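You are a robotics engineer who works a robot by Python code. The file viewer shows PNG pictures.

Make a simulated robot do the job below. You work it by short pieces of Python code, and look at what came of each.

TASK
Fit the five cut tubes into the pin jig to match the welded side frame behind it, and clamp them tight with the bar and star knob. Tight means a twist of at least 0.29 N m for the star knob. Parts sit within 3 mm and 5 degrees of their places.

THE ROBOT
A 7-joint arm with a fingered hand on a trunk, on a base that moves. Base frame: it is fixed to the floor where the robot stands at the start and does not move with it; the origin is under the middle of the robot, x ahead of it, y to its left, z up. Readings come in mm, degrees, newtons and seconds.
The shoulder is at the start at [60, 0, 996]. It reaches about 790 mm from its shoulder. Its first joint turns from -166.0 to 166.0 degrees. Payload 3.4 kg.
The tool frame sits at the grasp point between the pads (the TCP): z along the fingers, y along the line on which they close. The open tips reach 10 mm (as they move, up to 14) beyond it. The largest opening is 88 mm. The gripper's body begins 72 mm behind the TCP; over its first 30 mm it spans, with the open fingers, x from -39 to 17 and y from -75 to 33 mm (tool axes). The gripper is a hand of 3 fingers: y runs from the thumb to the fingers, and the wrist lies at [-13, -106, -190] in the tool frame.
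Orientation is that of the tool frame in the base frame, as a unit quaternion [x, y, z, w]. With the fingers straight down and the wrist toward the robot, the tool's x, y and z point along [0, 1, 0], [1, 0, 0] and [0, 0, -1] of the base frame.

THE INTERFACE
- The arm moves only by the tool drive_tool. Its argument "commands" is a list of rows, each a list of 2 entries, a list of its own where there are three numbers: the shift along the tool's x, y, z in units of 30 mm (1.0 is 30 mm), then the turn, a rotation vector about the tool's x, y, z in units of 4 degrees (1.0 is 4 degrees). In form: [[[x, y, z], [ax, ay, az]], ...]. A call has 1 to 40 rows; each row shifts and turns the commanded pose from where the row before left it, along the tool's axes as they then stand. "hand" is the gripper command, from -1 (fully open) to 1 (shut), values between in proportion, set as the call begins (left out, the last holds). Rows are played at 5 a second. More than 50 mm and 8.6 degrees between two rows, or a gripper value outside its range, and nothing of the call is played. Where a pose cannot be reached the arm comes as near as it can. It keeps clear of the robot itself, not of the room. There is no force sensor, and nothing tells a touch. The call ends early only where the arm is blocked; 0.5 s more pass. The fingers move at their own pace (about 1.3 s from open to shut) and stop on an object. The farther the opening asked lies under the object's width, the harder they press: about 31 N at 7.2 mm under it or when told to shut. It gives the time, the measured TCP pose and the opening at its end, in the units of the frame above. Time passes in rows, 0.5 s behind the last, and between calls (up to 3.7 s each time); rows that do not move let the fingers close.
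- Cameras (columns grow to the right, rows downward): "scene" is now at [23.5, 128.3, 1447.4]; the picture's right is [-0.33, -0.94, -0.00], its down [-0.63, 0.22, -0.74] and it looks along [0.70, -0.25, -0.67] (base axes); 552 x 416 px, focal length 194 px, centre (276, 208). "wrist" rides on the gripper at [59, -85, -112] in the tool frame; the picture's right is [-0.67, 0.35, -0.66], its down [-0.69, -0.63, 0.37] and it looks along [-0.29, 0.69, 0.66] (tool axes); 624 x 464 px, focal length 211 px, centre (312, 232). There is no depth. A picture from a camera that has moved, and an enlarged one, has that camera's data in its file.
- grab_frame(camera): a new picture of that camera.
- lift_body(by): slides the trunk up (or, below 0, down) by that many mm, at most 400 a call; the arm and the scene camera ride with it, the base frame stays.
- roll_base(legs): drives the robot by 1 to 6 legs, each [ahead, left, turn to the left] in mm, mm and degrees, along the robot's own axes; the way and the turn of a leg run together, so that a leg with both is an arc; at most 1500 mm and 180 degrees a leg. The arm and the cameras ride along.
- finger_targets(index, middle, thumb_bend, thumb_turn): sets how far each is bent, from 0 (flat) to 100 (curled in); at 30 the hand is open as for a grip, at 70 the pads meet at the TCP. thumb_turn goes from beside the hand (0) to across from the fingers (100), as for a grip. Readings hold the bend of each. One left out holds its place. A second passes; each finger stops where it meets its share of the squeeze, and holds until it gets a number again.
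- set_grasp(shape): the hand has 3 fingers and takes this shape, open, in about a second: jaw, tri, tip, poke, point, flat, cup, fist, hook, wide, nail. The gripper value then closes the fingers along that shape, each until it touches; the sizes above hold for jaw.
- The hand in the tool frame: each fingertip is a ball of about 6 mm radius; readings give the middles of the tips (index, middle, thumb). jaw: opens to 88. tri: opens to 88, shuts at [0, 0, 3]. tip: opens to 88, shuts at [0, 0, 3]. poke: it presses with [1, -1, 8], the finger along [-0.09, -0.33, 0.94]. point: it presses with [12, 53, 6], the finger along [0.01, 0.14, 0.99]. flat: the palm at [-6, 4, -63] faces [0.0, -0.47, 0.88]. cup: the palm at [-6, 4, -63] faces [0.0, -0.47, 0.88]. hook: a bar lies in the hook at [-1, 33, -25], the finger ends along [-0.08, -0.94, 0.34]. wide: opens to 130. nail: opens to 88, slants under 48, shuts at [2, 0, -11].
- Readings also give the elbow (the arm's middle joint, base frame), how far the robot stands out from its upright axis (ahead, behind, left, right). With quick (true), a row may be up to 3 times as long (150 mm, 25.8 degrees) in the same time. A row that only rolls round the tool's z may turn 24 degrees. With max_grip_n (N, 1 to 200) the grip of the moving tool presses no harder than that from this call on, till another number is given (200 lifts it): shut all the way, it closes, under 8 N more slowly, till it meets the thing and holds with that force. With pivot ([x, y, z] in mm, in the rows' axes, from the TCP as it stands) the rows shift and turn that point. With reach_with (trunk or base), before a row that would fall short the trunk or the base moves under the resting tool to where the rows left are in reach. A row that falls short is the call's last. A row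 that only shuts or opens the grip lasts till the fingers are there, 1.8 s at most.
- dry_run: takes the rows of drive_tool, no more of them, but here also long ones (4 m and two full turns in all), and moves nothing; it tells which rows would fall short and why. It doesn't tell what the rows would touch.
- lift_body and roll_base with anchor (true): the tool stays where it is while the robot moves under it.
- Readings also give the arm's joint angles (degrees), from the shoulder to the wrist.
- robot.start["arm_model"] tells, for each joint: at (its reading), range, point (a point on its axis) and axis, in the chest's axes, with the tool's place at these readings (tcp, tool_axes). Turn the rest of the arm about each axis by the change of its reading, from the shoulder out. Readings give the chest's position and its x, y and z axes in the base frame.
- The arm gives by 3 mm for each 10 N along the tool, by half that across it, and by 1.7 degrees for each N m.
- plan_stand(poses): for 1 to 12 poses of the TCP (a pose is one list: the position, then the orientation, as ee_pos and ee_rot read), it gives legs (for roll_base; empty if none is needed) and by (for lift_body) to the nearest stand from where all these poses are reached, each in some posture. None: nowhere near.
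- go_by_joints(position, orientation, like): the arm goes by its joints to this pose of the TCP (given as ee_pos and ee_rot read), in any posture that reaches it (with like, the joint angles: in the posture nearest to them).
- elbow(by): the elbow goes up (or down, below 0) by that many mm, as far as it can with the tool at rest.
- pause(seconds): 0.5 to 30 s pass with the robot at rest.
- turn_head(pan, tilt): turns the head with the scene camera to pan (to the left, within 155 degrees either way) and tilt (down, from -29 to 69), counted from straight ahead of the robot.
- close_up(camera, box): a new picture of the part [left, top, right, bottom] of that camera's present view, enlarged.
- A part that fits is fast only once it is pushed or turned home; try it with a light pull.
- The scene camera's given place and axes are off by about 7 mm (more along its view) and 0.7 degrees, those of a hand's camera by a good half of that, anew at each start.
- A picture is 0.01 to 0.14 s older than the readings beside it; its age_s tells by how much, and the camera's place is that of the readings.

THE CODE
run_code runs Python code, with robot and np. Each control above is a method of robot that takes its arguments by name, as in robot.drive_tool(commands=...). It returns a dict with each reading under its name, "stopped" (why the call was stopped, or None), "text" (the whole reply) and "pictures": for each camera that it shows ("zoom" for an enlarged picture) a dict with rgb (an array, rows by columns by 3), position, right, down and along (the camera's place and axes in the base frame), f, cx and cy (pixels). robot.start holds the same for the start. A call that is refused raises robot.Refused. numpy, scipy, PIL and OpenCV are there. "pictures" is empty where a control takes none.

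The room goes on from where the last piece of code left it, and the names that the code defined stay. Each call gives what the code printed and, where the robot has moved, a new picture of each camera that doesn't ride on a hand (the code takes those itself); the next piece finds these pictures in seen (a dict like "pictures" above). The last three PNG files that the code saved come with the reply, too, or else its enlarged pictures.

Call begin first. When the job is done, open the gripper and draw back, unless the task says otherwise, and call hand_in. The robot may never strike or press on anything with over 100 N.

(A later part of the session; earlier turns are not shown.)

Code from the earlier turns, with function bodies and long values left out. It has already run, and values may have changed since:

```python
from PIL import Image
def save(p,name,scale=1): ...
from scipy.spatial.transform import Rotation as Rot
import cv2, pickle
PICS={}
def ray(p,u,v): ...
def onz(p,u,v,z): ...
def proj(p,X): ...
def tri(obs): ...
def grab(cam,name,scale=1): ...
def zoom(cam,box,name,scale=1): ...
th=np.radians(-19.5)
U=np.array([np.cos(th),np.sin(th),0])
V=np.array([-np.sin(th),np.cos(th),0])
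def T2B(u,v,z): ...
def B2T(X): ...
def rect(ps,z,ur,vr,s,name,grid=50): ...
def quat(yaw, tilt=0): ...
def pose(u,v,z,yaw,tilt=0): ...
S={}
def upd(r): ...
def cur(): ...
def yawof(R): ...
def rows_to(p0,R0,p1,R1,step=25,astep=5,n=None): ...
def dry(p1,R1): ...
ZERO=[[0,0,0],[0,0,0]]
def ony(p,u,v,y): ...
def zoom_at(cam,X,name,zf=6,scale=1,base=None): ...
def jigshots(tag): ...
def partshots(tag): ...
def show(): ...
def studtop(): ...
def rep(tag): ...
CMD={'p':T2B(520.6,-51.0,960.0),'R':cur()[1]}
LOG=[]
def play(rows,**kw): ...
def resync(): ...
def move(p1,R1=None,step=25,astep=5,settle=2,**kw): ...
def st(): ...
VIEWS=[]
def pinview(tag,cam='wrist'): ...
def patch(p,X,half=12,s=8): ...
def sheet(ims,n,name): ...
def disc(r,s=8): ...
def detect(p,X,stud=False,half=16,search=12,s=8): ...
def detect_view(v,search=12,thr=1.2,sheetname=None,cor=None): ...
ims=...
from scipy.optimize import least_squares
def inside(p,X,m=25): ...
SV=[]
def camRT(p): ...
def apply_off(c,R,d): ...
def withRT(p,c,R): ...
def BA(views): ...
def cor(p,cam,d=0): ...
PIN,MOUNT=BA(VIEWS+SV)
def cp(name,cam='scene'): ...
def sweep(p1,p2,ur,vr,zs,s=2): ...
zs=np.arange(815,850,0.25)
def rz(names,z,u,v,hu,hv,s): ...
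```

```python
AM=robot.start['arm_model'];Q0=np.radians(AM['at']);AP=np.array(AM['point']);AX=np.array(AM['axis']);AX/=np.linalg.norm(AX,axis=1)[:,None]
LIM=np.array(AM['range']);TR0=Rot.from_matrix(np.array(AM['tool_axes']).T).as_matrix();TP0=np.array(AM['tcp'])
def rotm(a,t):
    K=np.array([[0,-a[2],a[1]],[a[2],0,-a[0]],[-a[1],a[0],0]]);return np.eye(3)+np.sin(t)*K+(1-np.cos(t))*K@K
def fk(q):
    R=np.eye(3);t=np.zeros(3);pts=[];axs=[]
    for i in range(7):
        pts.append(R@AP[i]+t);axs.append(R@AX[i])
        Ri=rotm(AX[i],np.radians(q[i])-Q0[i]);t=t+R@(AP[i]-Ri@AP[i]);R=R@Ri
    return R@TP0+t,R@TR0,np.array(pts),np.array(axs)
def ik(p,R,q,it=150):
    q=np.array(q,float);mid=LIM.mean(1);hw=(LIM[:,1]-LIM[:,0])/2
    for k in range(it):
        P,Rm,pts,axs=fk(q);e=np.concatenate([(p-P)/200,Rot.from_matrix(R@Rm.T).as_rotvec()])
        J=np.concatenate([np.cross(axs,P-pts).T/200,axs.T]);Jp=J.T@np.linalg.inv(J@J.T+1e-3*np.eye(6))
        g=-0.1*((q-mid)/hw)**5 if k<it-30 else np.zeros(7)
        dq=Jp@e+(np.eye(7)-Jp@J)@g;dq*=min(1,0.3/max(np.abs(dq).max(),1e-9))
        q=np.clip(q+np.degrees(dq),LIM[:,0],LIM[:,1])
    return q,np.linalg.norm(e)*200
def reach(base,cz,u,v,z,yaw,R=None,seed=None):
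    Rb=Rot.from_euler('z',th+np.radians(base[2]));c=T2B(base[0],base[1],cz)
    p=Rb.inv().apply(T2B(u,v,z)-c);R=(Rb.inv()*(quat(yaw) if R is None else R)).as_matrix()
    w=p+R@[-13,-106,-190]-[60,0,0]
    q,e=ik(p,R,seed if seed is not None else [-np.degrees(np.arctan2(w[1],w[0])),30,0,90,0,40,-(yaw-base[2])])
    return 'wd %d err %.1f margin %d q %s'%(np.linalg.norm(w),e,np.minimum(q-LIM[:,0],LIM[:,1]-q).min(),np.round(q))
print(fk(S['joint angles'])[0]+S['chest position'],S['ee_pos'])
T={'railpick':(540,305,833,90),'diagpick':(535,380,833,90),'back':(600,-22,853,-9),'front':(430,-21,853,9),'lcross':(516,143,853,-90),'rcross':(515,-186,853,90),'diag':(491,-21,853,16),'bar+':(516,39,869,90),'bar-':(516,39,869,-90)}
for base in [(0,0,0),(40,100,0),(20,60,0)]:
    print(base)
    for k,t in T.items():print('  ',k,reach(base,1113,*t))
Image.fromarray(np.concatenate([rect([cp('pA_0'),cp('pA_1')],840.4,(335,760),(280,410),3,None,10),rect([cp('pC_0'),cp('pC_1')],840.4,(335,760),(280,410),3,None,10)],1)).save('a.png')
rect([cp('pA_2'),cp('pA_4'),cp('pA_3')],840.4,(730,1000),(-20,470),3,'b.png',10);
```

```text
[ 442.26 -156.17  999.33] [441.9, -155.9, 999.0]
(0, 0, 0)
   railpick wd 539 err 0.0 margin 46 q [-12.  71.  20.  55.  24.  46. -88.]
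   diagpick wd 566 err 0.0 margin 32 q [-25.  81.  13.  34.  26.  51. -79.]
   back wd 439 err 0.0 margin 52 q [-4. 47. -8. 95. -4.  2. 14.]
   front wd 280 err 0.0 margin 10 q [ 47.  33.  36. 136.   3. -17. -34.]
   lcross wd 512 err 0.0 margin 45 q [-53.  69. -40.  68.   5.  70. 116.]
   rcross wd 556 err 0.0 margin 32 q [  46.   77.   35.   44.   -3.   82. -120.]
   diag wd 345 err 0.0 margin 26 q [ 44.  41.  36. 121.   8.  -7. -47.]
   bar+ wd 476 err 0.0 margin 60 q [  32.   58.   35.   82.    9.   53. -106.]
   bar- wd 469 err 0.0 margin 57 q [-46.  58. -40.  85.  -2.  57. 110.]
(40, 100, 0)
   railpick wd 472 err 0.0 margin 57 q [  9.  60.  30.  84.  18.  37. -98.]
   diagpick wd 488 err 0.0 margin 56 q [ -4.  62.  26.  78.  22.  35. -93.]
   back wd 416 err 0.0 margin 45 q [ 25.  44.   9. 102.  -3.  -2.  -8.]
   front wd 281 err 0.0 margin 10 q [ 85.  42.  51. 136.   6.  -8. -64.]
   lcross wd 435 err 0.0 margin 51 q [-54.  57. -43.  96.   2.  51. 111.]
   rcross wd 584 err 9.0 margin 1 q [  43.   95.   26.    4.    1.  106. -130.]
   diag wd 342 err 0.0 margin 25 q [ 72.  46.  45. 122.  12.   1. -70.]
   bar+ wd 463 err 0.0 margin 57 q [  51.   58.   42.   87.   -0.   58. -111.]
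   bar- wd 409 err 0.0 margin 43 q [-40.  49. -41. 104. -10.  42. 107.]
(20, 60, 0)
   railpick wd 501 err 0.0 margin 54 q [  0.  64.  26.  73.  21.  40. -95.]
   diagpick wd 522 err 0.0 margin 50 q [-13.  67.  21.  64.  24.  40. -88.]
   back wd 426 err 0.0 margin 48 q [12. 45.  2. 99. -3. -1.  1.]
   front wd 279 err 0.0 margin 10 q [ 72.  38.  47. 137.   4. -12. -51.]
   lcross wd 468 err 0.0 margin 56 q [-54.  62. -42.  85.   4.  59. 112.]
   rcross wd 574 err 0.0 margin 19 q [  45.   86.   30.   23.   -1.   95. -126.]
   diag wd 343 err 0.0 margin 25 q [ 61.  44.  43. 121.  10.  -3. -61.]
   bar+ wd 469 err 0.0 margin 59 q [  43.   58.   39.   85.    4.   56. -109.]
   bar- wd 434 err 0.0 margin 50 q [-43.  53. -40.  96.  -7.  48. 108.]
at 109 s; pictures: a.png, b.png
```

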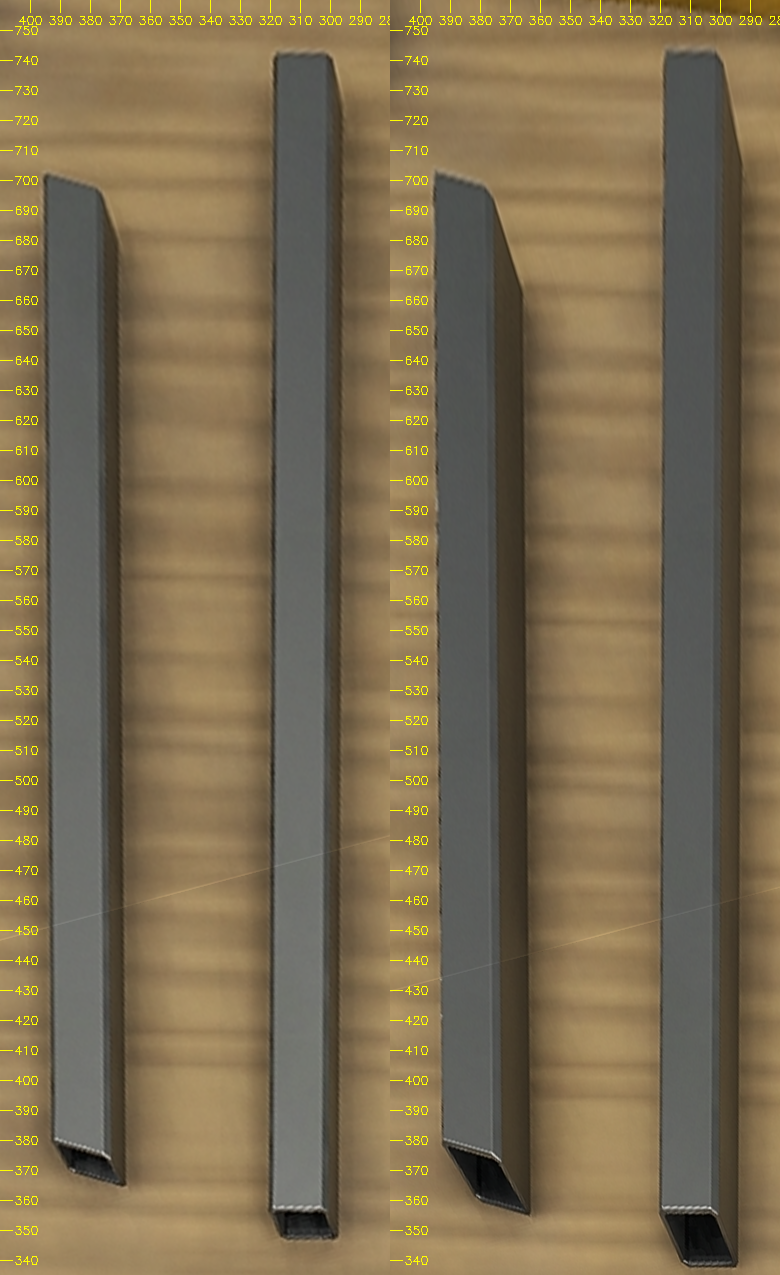

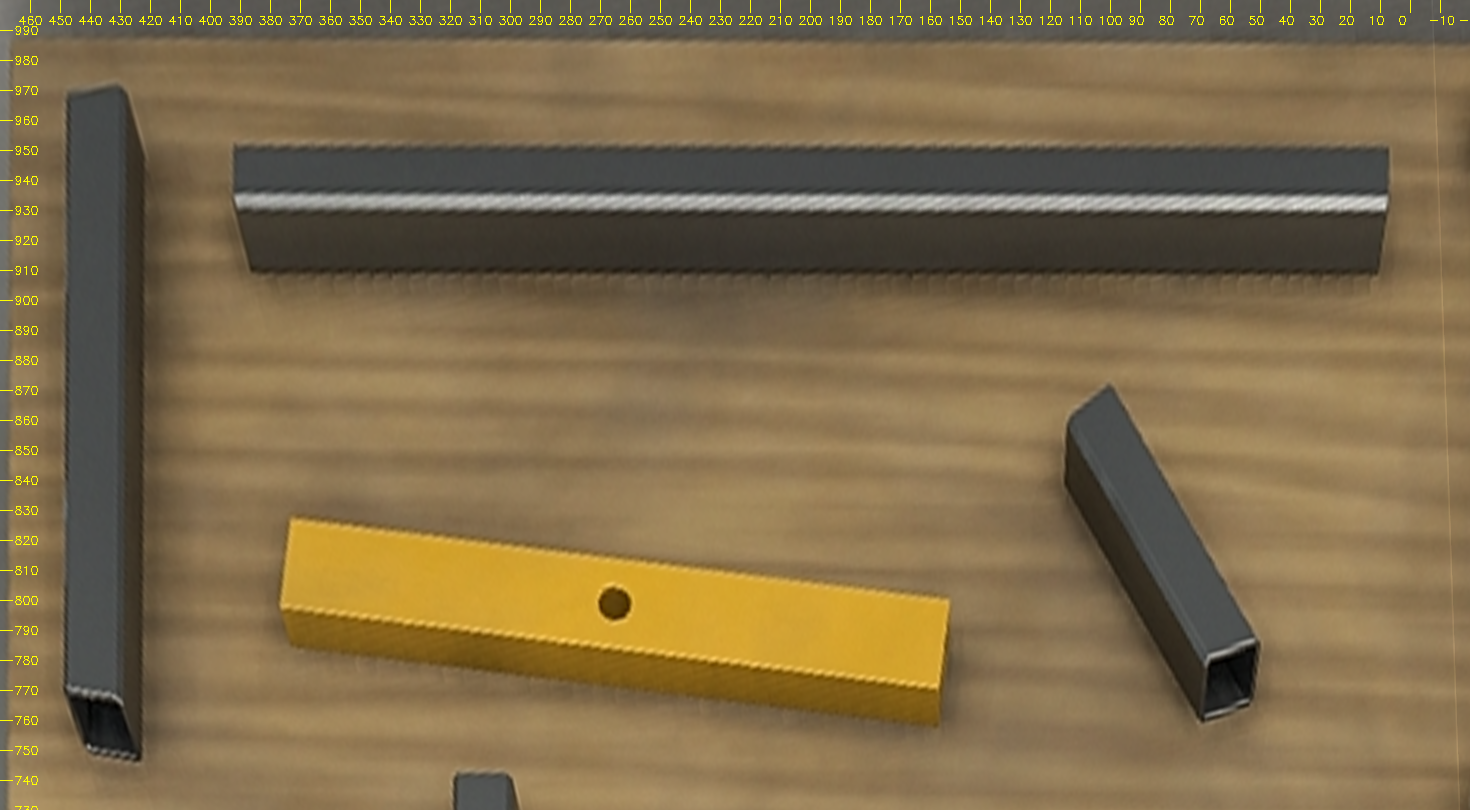

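```python
def baseT():
    x,y,h=S['robot x, y, heading'];b=B2T([x,y,0]);return b[0],b[1],h-np.degrees(th)
def base_to(u,v,h=0):
    x,y,hd=S['robot x, y, heading'];p0=np.array([x,y,0.]);R0=Rot.from_euler('z',hd,degrees=True)
    d=R0.inv().apply(T2B(u,v,0)-p0);dh=h+np.degrees(th)-hd
    legs=[[float(d[0]),float(d[1]),0.]] if np.hypot(*d[:2])>1 else []
    if abs(dh)>0.5: legs.append([0,0,float(dh)])
    r=upd(robot.roll_base(legs=legs))
    upd(robot.pause(seconds=0.7))
    x,y,hd=S['robot x, y, heading'];p1=np.array([x,y,0.]);R1=Rot.from_euler('z',hd,degrees=True)
    dR=R1*R0.inv();CMD['p']=p1+dR.apply(CMD['p']-p0);CMD['R']=dR*CMD['R']
    print('base',np.round(baseT(),1),'ee-cmd',B2T(cur()[0]-CMD['p']),'dyaw %.2f'%(yawof(cur()[1])-yawof(CMD['R'])))
move(T2B(470,0,1000),quat(10))
base_to(0,25)
def hv(gap): return float(1-2*gap/88)
move(T2B(500,200,960),quat(60),hand=hv(45));st()
move(T2B(550,309.6,900),quat(90));st();print(S['fingertips'])
upd(robot.turn_head(pan=15,tilt=50))
grab('wrist','a',1.5)
zoom_at('scene',T2B(550,309,870),'b',zf=4,scale=2)
```

```text
base [ 0.7 27.1  0.2] ee-cmd [-1.23 -4.73 -0.3 ] dyaw -0.27
t 117.8 uvz [499.41 195.42 958.8 ] yaw 59.96 err [-0.59 -4.58 -1.2 ] [-0.47 -0.07 -0.04] gap 44.4 J [-22.5, 27.6, -14.5, 104.9, 61.4, 38.6, -95.9] base [9.7, 25.3, -19.3] cz 1113.9
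t 119.8 uvz [548.46 304.97 897.3 ] yaw 89.80 err [-1.54 -4.63 -2.7 ] [-0.47  0.04 -0.2 ] gap 44.4 J [-23.5, 60.8, -8.4, 59.3, 51.3, 57.7, -97.4] base [9.7, 25.3, -19.3] cz 1114.4
[[4.7, 28.2, 3.3], [-9.1, 29.0, 3.3], [-0.2, -28.5, 1.8]]
at 121 s; pictures: scene, a.png, b.png
```

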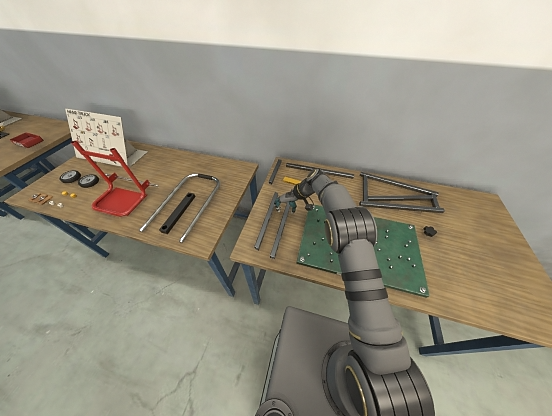

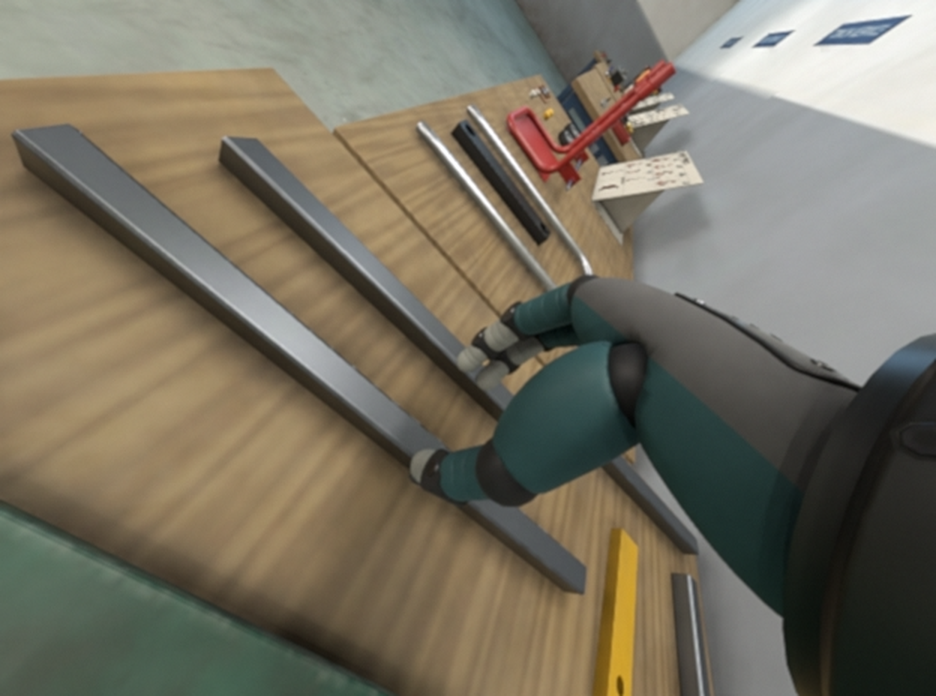

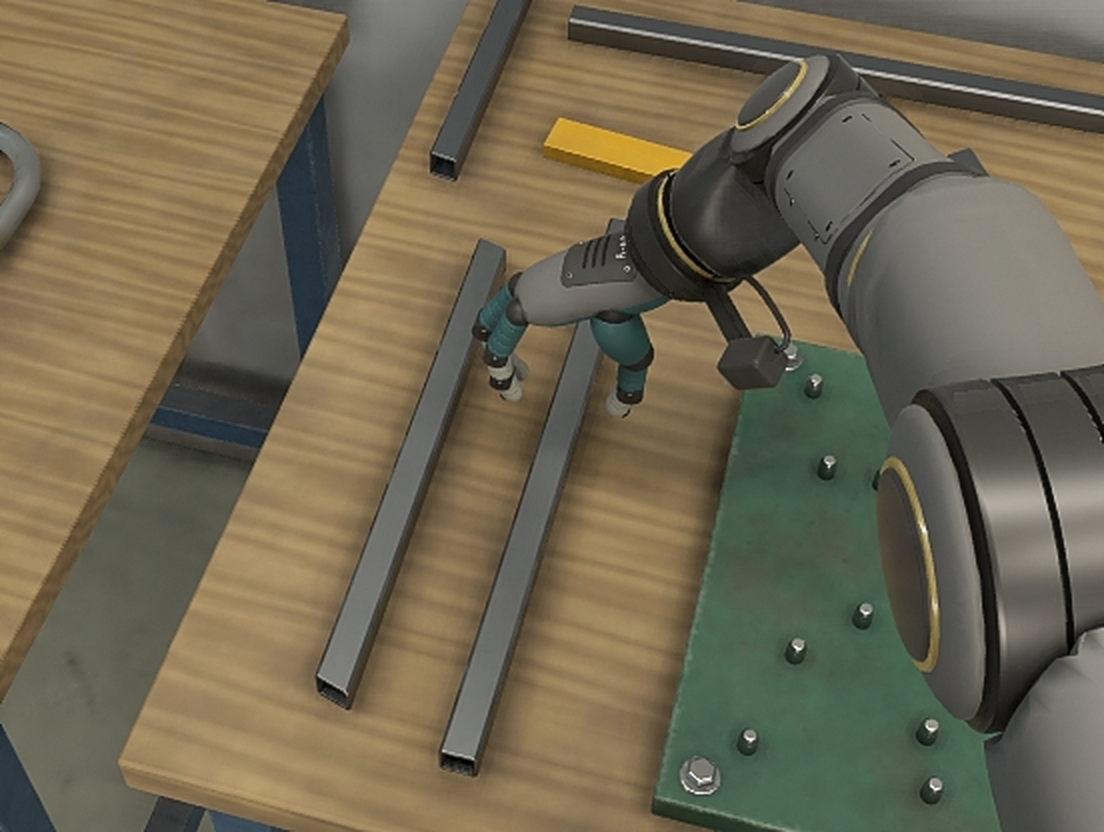

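```python
def zbox(cam,b,X,zf=6):
    H,W=b['rgb'].shape[:2];q=proj(b,X);w_=W/zf;h_=H/zf
    x0=round(min(max(q[0]-w_/2,0),W-w_-1));y0=round(min(max(q[1]-h_/2,0),H-h_-1))
    return robot.close_up(camera=cam,box=[x0,y0,x0+round(w_),y0+round(h_)])['pictures']['zoom']
WOFF=np.zeros(3)  # world = reading + WOFF
def shots(cam,pts,zf=6,m=30):
    b=robot.grab_frame(camera=cam)['pictures'][cam];bc=cor(b,cam);zs=[]
    for X in pts:
        if (X-bc['position'])@bc['along']<20 or not inside(bc,X,2): continue
        if any(inside(cor(z,cam),X,m) for z in zs): continue
        zs.append(zbox(cam,bc,X,zf))
    return b,zs
def pnp(cam,b,zs,sp=1.0,sr=0.12,verbose=True,search=7):
    # pose correction of this camera from the pins; returns d (camera frame)
    d=np.zeros(6);c0,R0=camRT(b)
    for srch,thr in ((search,3.0 if cam=='wrist' else 2.0),(1.5,2.5 if cam=='wrist' else 1.5)):
        obs={}
        for i in range(24):
            for z in zs:
                pp=cor(z,cam,d)
                if (PIN[i]-pp['position'])@pp['along']>20 and inside(pp,PIN[i],15):
                    Xd,sc=detect(pp,PIN[i],i==23,search=srch,half=int(srch+6))
                    if sc>thr:
                        q=proj(pp,Xd);obs[i]=np.array([(q[0]-z['cx'])/z['f'],(q[1]-z['cy'])/z['f']])
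                    break
        ids=list(obs)
        if not ids: print('no pins');return d
        def res(d,raw=False):
            c,R=apply_off(c0,R0,MOUNT[cam]+d);Xc=R.inv().apply(PIN[ids]-c);e=Xc[:,:2]-np.array([obs[i] for i in ids])*Xc[:,2:]
            if raw: return e
            return np.concatenate([e.ravel()/0.12,d/np.array([sp]*3+[sr]*3)])
        d=least_squares(res,d,loss='cauchy',f_scale=3).x
    e=np.linalg.norm(res(d,True),axis=1)
    if verbose: print(cam,'pins',len(ids),'med err %.2f max %.2f'%(np.median(e),e.max()),'shift uvz',B2T(R0.apply(d[:3])),'rot',B2T(R0.apply(d[3:])))
    return d
def xsec(w=20,h=20,r=2.0):
    P=[]
    for k,(sy,sz) in enumerate([(1,1),(-1,1),(-1,-1),(1,-1)]):
        for a in np.radians(k*90+np.array([0,45,90])): P.append([sy*(w/2-r)+r*np.cos(a),sz*(h/2-r)+r*np.sin(a)])
    return np.array(P)
def model(L,a0=0,a1=0,w=20,h=20,r=2.0):
    # body frame: x along, y to the left, z up; end x = +-L/2 + y*tan(a)
    c=xsec(w,h,r)
    return np.concatenate([np.c_[-L/2+c[:,0]*np.tan(np.radians(a0)),c],np.c_[L/2+c[:,0]*np.tan(np.radians(a1)),c]])
RT=Rot.from_euler('z',th)
def bodyT(x):
    # x = u,v,z,yaw,pitch(+: the +x end down),roll
    return T2B(*x[:3]),RT*Rot.from_euler('ZYX',x[3:6],degrees=True)
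def world(M,x): c,R=bodyT(x);return R.apply(M)+c
def outline(p,M,x,ds=1.5):
    W=world(M,x);c=np.array(p['position']);a=W.mean(0)-c
    dirs=(W-c)/np.linalg.norm(W-c,axis=1)[:,None];a=dirs.mean(0);a/=np.linalg.norm(a);e1=np.cross(a,[0.3,0.5,0.8]);e1/=np.linalg.norm(e1);e2=np.cross(a,e1)
    q=np.c_[dirs@e1/(dirs@a),dirs@e2/(dirs@a)]
    h=cv2.convexHull((q*1000).astype(np.float32),returnPoints=False).ravel();out=[]
    for i,j in zip(h,np.roll(h,-1)):
        l=np.linalg.norm(M[j]-M[i]);n=int(l/(ds if l<40 else 2*ds))
        if l<6: continue
        for t in (np.arange(n)+0.5)/n: out.append((i,j,t))
    return out
def fit_body(ps,Mf,x0,free=(0,1,2,3,4,5),prior=(5,5,5,3,3,2,3),skip=None,rng=(4,2,1,0.7),verbose=True,name=None,minmag=4):
    x=np.array(x0,float);free=list(free);xi=x.copy()
    ims=[cv2.GaussianBlur(p['rgb'].astype(np.float32),(0,0),0.7) for p in ps]
    for rg in rng:
        M=Mf(x);W=world(M,x);ob=[]
        for k,p in enumerate(ps):
            H,Wd=p['rgb'].shape[:2];cen=W.mean(0)
            for i,j,t in outline(p,M,x):
                X=W[i]*(1-t)+W[j]*t;dep=(X-p['position'])@p['along']
                if dep<20: continue
                q=proj(p,X)
                if not(8<q[0]<Wd-8 and 8<q[1]<H-8): continue
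                if skip and skip(k,M[i]*(1-t)+M[j]*t): continue
                tg=proj(p,X+(W[j]-W[i])*1e-3)-q;tg/=np.linalg.norm(tg);n=np.array([-tg[1],tg[0]])
                if n@(proj(p,X+(cen-X)*1e-2)-q)>0:n=-n
                ppm=p['f']/dep;R_=max(rg*ppm,2.0);s=np.arange(-R_-1,R_+1.01,0.25)
                pts=q+s[:,None,None]*n+np.array([-1.5,0,1.5])[None,:,None]*tg-0.5
                pr=cv2.remap(ims[k],pts[...,0].astype(np.float32),pts[...,1].astype(np.float32),cv2.INTER_LINEAR,borderMode=cv2.BORDER_REPLICATE).mean(1)
                g=(pr[8:]-pr[:-8])/2;gm=g.mean(1,keepdims=True);mag=np.sqrt(gm[:,0]**2*0.5+4*((g-gm)**2).sum(1));ss=s[4:-4]
                pk=[a for a in range(1,len(mag)-1) if mag[a]>=mag[a-1] and mag[a]>mag[a+1] and mag[a]>max(minmag,0.55*mag.max())]
                if not pk: continue
                a=pk[-1];ob.append((k,i,j,t,q+ss[a]*n,n,ppm))
        K=np.array([o[0] for o in ob]);I=np.array([o[1] for o in ob]);J=np.array([o[2] for o in ob]);Tt=np.array([o[3] for o in ob])[:,None];Q=np.array([o[4] for o in ob]);N=np.array([o[5] for o in ob]);PP=np.array([o[6] for o in ob])
        def res(y,raw=False):
            xx=x.copy();xx[free]=y;W=world(Mf(xx),xx);X=W[I]*(1-Tt)+W[J]*Tt;e=np.zeros(len(ob))
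            for k,p in enumerate(ps):
                m=K==k
                if m.any(): e[m]=((proj(p,X[m])-Q[m])*N[m]).sum(1)/PP[m]
            if raw: return e
            return np.concatenate([e/0.2,(y-xi[free])/np.array(prior)[free]])
        s=least_squares(res,x[free],loss='soft_l1' if rg>1.5 else 'cauchy',f_scale=1.5);x[free]=s.x
    e=res(s.x,True)
    if verbose:
        sd=np.sqrt(np.diag(np.linalg.inv(s.jac.T@s.jac)))
        print('fit',x,'n',len(e),'med %.2f'%np.median(np.abs(e)),'sd',sd)
    if name:
        o=[]
        for k,p in enumerate(ps):
            im=draw(p,Mf(x),x)
            for q,ee in zip(Q[K==k],e[K==k]): cv2.circle(im,(int(q[0]),int(q[1])),1,(0,255,0) if abs(ee)<0.4 else (255,0,255),-1)
            o.append(cv2.resize(im,(624,464)))
        sheet(o,min(len(o),2 if len(o)<5 else 3),name)
    return x
def draw(p,M,x,im=None,col=(255,0,0)):
    if im is None: im=p['rgb'].copy()
    W=world(M,x);n=len(M)//2
    for i,j in [(a,(a+1)%n) for a in range(n)]+[(n+a,n+(a+1)%n) for a in range(n)]:
        if min((W[[i,j]]-p['position'])@p['along'])>20:
            q=np.clip(proj(p,W[[i,j]])-0.5,-3000,3000)*16;cv2.line(im,tuple(q[0].astype(int)),tuple(q[1].astype(int)),col,1,cv2.LINE_AA,4)
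    return im
b,zs=shots('scene',[PIN[i] for i in range(24)]);d=pnp('scene',b,zs,sp=3,sr=0.2)
x=fit_body([cp(n) for n in ('pA_0','pA_1','pC_0','pC_1')],lambda x:model(x[6]),[550.3,309.6,830.4,0,0,0,385],free=(0,1,2,3,6),name='a.png');RAIL1=x
x=fit_body([cp(n) for n in ('pA_0','pA_1','pC_0','pC_1')],lambda x:model(x[6],16,16),[538.3,384,830.4,0.5,0,0,321.7],free=(0,1,2,3,6));DIAG=x
x=fit_body([cp(n) for n in ('pA_2','pC_2')],lambda x:model(x[6],9.08,-9.08),[869,438,830.4,0,0,0,201],free=(0,1,2,3,6));LC=x
x=fit_body([cp(n) for n in ('pA_4','pC_4')],lambda x:model(x[6],9.08,-9.08),[824,84,830.4,30,0,0,96],free=(0,1,2,3,6),name='b.png');SC=x
x=fit_body([cp(n) for n in ('pA_2','pC_2','pA_4','pC_4')],lambda x:model(x[6]),[942.5,199.5,830.4,90,0,0,385],free=(0,1,2,3,6));RAIL2=x
```

```text
scene pins 18 med err 0.12 max 0.30 shift uvz [-1.06 -0.57 -0.41] rot [ 0.01 -0.1   0.01]
fit [549.09 310.13 831.34  -0.23   0.     0.   384.29] n 759 med 0.01 sd [0.1  0.03 0.08 0.01 0.15]
fit [538.29 384.85 831.13   0.49   0.     0.   321.91] n 679 med 0.14 sd [0.09 0.03 0.07 0.01 0.12]
fit [869.23 439.   831.05  -0.2    0.     0.   200.61] n 344 med 0.18 sd [0.18 0.05 0.1  0.02 0.19]
fit [825.07  83.12 830.8   29.64   0.     0.    95.6 ] n 204 med 0.20 sd [0.2  0.03 0.11 0.07 0.13]
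fit [941.93 199.75 831.26  89.93   0.     0.   384.72] n 754 med 0.21 sd [0.07 0.03 0.04 0.01 0.06]
at 121 s; pictures: a.png, b.png
```

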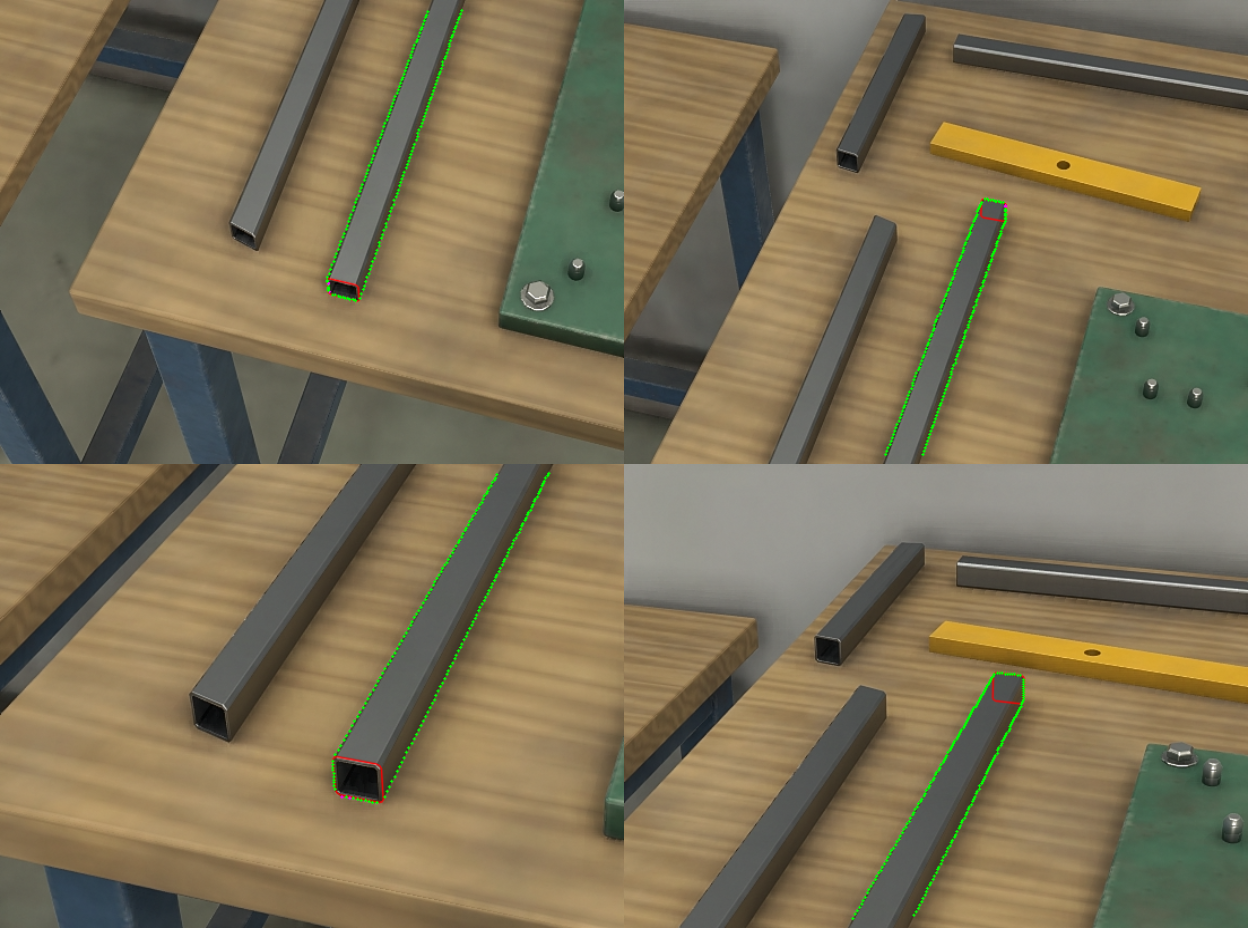

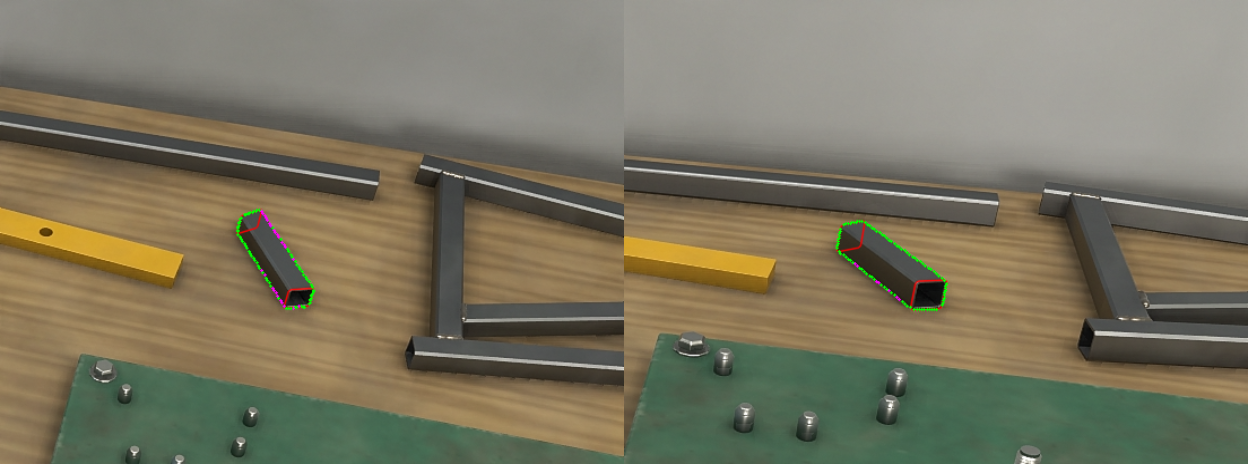

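```python
def trim(n=3,rot=True,z=True):
    e=np.mean([l[0] for l in LOG[-n:]],0);w=np.mean([l[1] for l in LOG[-n:]],0)
    if not z: e[2]=0
    CMD['p']=CMD['p']+T2B(*e)
    if rot: CMD['R']=Rot.from_rotvec(np.radians(T2B(*w)))*CMD['R']
    LOG.append((LOG[-1][0]-e,LOG[-1][1]-w*rot))
trim(2)
for z in (880,865,850):
    move(T2B(549,310,z),quat(89.8),step=10);st()
trim(3)
move(T2B(549,310,834),quat(89.8),step=6);st()
grab('wrist','a',1.5)
zoom_at('scene',T2B(550,309,850),'b',zf=6,scale=2)
```

```text
t 122.3 uvz [550.43 311.08 878.5 ] yaw 89.80 err [ 1.43  1.08 -1.5 ] [-0.02  0.11  0.  ] gap 44.4 J [-23.2, 63.6, -7.4, 57.7, 51.7, 56.4, -98.3] base [9.7, 25.3, -19.3] cz 1114.3
t 123.7 uvz [551.21 309.77 864.1 ] yaw 89.92 err [ 2.21 -0.23 -0.9 ] [ 0.02 -0.11  0.12] gap 44.4 J [-22.9, 65.7, -6.8, 56.8, 52.0, 55.3, -99.2] base [9.7, 25.3, -19.3] cz 1114.4
t 125.0 uvz [550.18 309.08 848.8 ] yaw 89.92 err [ 1.18 -0.92 -1.2 ] [-0.   -0.    0.12] gap 44.4 J [-23.7, 68.4, -8.5, 55.5, 54.6, 55.0, -100.8] base [9.7, 25.3, -19.3] cz 1116.4
t 126.1 uvz [547.44 310.23 833.7 ] yaw 89.80 err [-1.56  0.23 -0.3 ] [ 0.02 -0.11  0.  ] gap 44.4 J [-23.4, 70.0, -7.7, 55.4, 54.9, 53.7, -102.0] base [9.7, 25.3, -19.3] cz 1116.4
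at 126 s; pictures: scene, a.png, b.png
```

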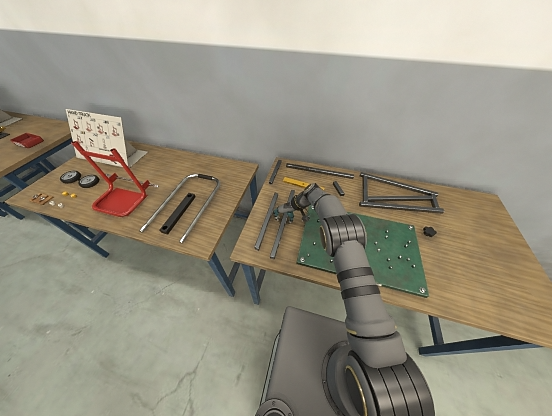

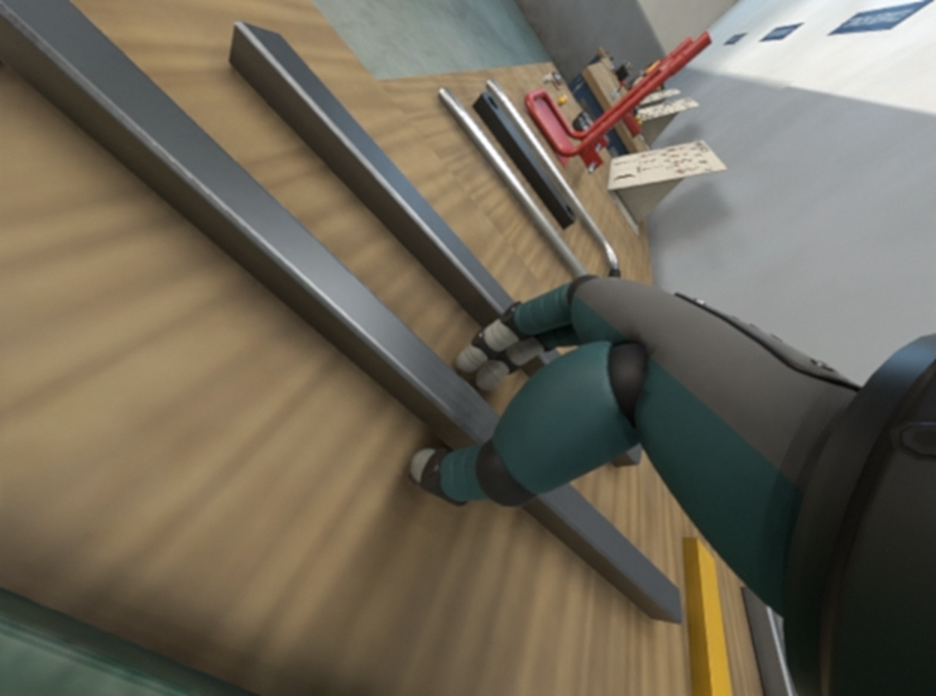

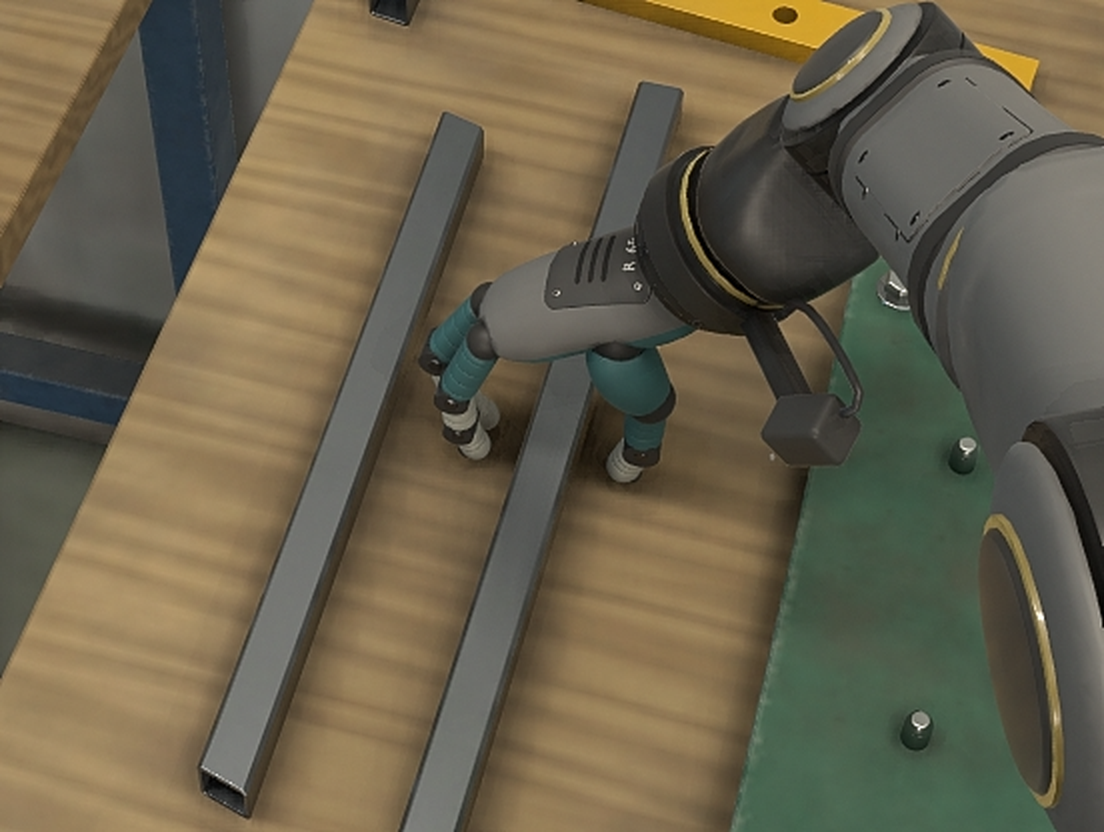

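```python
play([ZERO]*8,hand=1);st();print(S['fingertips'],S['bend'])
def toolpose_from_cam(b,d=0):
    c,R=apply_off(*camRT(b),d+np.zeros(6))
    return c,R
def meas(x0,Mf,xs=(-1,-0.5,0.5,1),name='a.png',cams=('scene','wrist'),free=(0,1,2,3,4,5),pins=True,skipx=(-45,30),rng=(6,3,1.5,0.8),prior=(5,5,5,3,3,2,3),skip=None):
    c,R=bodyT(x0);L=x0[6];pts=[c+R.apply([s*L/2,0,0]) for s in xs];ps=[];info={}
    for cam in cams:
        b,zs=shots(cam,pts,zf=6 if cam=='scene' else 3,m=60);d=np.zeros(6)
        if pins:
            b2,z2=shots(cam,list(PIN),zf=6 if cam=='scene' else 5,m=20);d=pnp(cam,b2,z2)
        ps+=[cor(z,cam,d) for z in zs];info[cam]=(b,d)
    global LASTPS,LASTINFO;LASTPS=ps;LASTINFO=info
    return fit_body(ps,Mf,x0,free=free,skip=skip or (lambda k,m:abs(m[0])<30),rng=rng,name=name,prior=prior)
railM=lambda x:model(x[6])
x=meas([549.7,310,830.4,-0.2,0,0,385],railM,pins=False,name=None)
move(T2B(549,310,860),step=5);st();print(S['fingertips'])
x=meas([549.7,310,856.4,-0.2,0,0,385],railM,pins=False)
```

```text
t 128.9 uvz [547.35 309.88 833.8 ] yaw 89.92 err [-1.65 -0.12 -0.2 ] [-0.    0.    0.12] gap 10.5 J [-23.4, 70.0, -7.7, 55.4, 54.9, 53.8, -102.0] base [9.7, 25.3, -19.3] cz 1116.4
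[[5.1, 11.1, 3.6], [-8.6, 11.3, 3.7], [-0.4, -15.3, 2.2]] [65.0, 65.0, 61.0, 100.0]
fit [551.16 309.13 828.21  -0.27  -0.07  -0.05 385.  ] n 321 med 0.05 sd [0.14 0.09 0.1  0.01 0.03 0.59]
t 130.6 uvz [547.42 309.7  859.4 ] yaw 89.80 err [-1.58 -0.3  -0.6 ] [-0.  0.  0.] gap 10.4 J [-23.6, 66.1, -8.1, 57.5, 53.8, 55.1, -100.4] base [9.7, 25.3, -19.3] cz 1116.4
[[5.1, 11.1, 3.6], [-8.6, 11.3, 3.7], [-0.4, -15.3, 2.2]]
fit [552.96 311.09 852.22  -0.79  -1.12   8.   385.  ] n 342 med 0.10 sd [0.11 0.03 0.09 0.01 0.03 0.12]
at 131 s; pictures: scene, a.png
```

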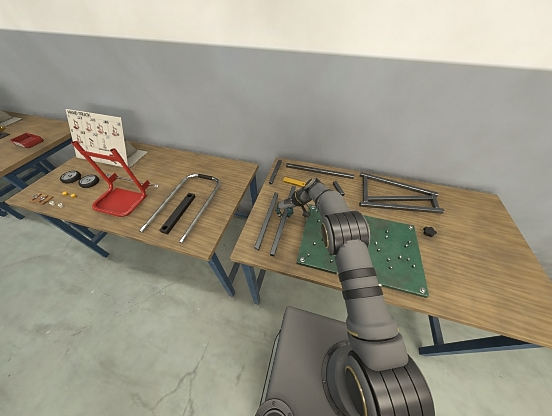

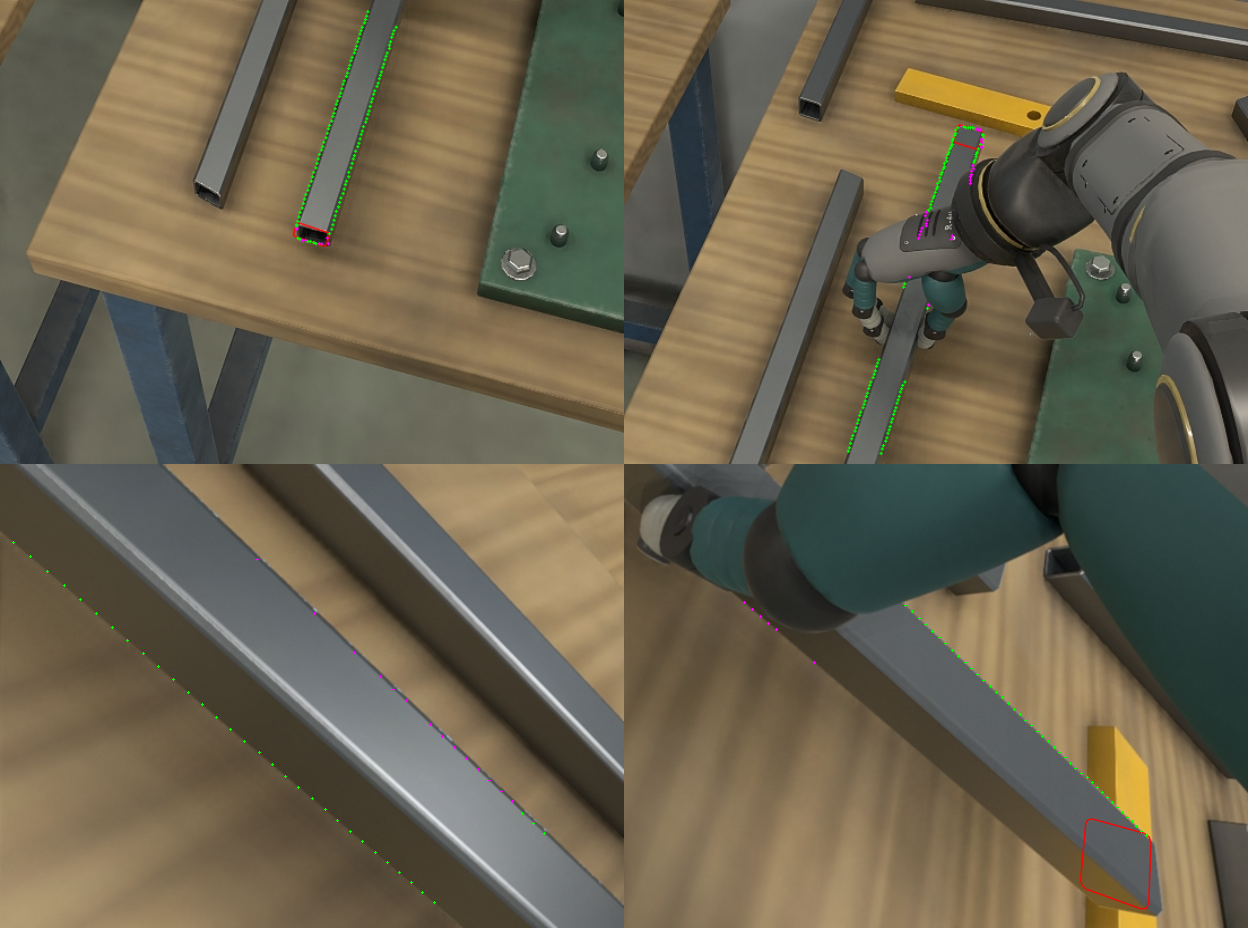

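```python
p,R=cur()
b=grab('wrist','a',1.5);bc=cor(b,'wrist')
z=zbox('wrist',bc,p,zf=4);save(z,'b.png',1.5)
b=grab('scene','s');z=zbox('scene',cor(b,'scene'),p,zf=12);save(z,'c.png',1.5)
```

```text
at 131 s; pictures: b.png, s.png, c.png
```

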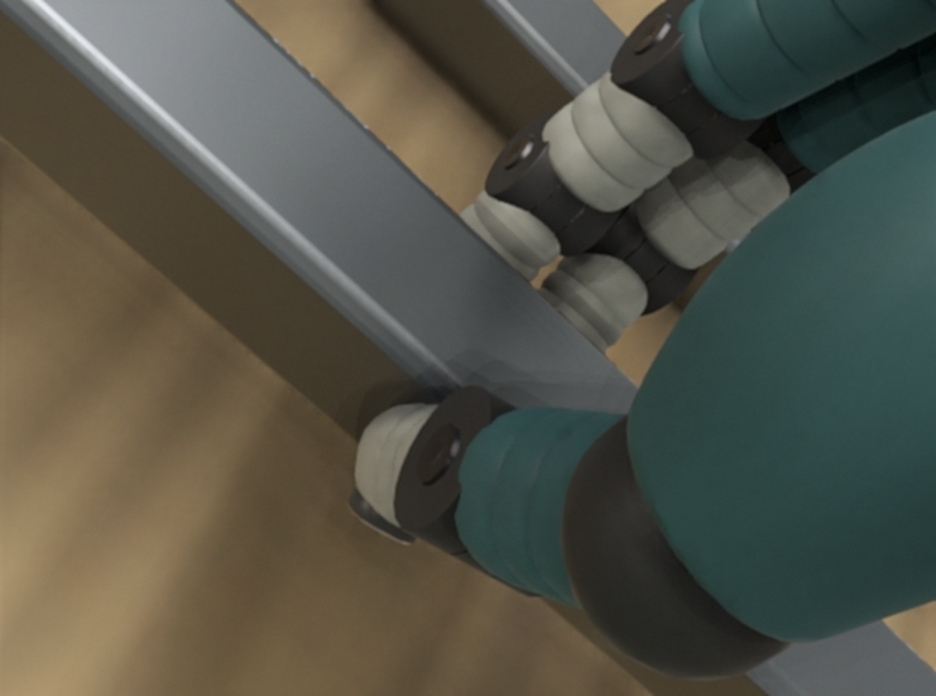

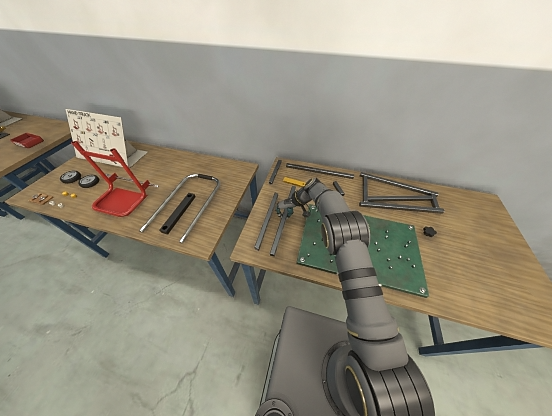

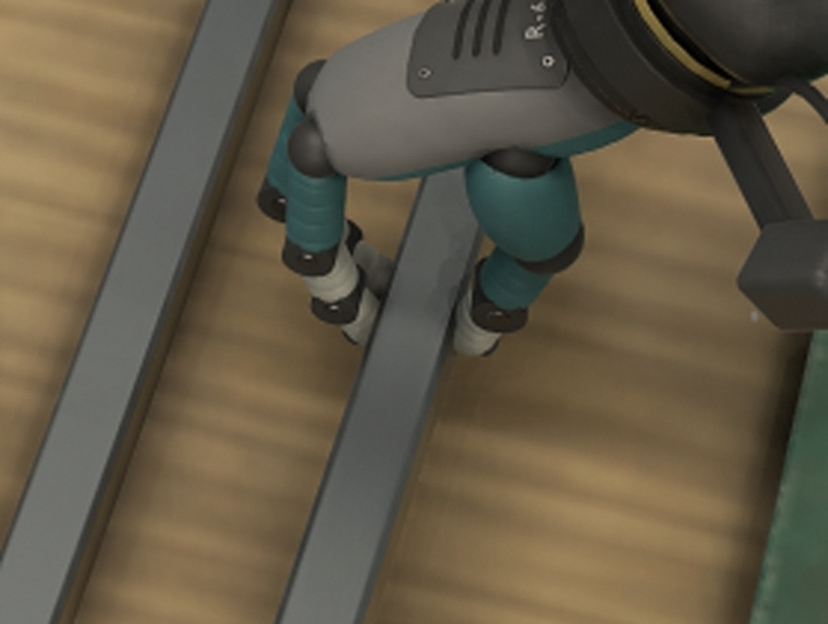

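```python
PT=np.array([B2T(p) for p in PIN])
def slot(a,b,c,d):
    m1=(PT[a]+PT[b])/2;m2=(PT[c]+PT[d])/2;return m1,np.degrees(np.arctan2(m2[1]-m1[1],m2[0]-m1[0]))
BACK=np.r_[(PT[0]+PT[14])[:2]/2,850.3,slot(1,2,12,13)[1]];FRONT=np.r_[(PT[11]+PT[22])[:2]/2,850.3,slot(9,10,20,21)[1]];print(BACK,FRONT)
move(T2B(549,310,930),step=10)
move(T2B(580,130,930),quat(40),step=15,astep=3.5);st()
move(T2B(600.6,-22,930),quat(-9.35),step=15,astep=3.5);st()
move(T2B(600.6,-22,885),step=8);st()
upd(robot.turn_head(pan=-10,tilt=55))
x=meas([600.6,-23,881.5,-99.5,0,0,385],railM,prior=(5,5,5,3,3,1,3))
grab('wrist','b',1.5)
```

```text
[600.61 -21.96 850.3  -99.35] [430.37 -21.12 850.3  -81.19]
t 136.3 uvz [580.1  128.73 928.  ] yaw 40.02 err [ 0.1  -1.27 -2.  ] [0.25 0.05 0.02] gap 9.3 J [-16.4, 40.0, -17.6, 92.1, 66.2, 34.3, -86.2] base [9.7, 25.3, -19.3] cz 1113.2
t 140.7 uvz [598.8  -21.44 928.4 ] yaw -9.16 err [-1.8   0.56 -1.6 ] [0.07 0.09 0.19] gap 9.5 J [-23.0, 42.7, -37.2, 96.1, 64.4, 19.4, -45.7] base [9.7, 25.3, -19.3] cz 1115.1
t 142.4 uvz [598.09 -22.12 884.2 ] yaw -9.16 err [-2.51 -0.12 -0.8 ] [0.15 0.18 0.19] gap 9.4 J [-16.0, 46.6, -28.0, 95.4, 73.9, 13.4, -57.2] base [9.7, 25.3, -19.3] cz 1115.3
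scene pins 15 med err 0.10 max 0.26 shift uvz [-0.47  0.14 -0.21] rot [ 0.01 -0.03 -0.01]
wrist pins 4 med err 0.05 max 0.09 shift uvz [ 1.37  0.28 -0.27] rot [ 0.03 -0.04 -0.02]
fit [ 605.32  -23.59  880.3  -100.7    -2.1   -31.83  385.  ] n 170 med 0.52 sd [0.22 0.13 0.27 0.09 0.11 0.59]
at 144 s; pictures: scene, a.png, b.png
```

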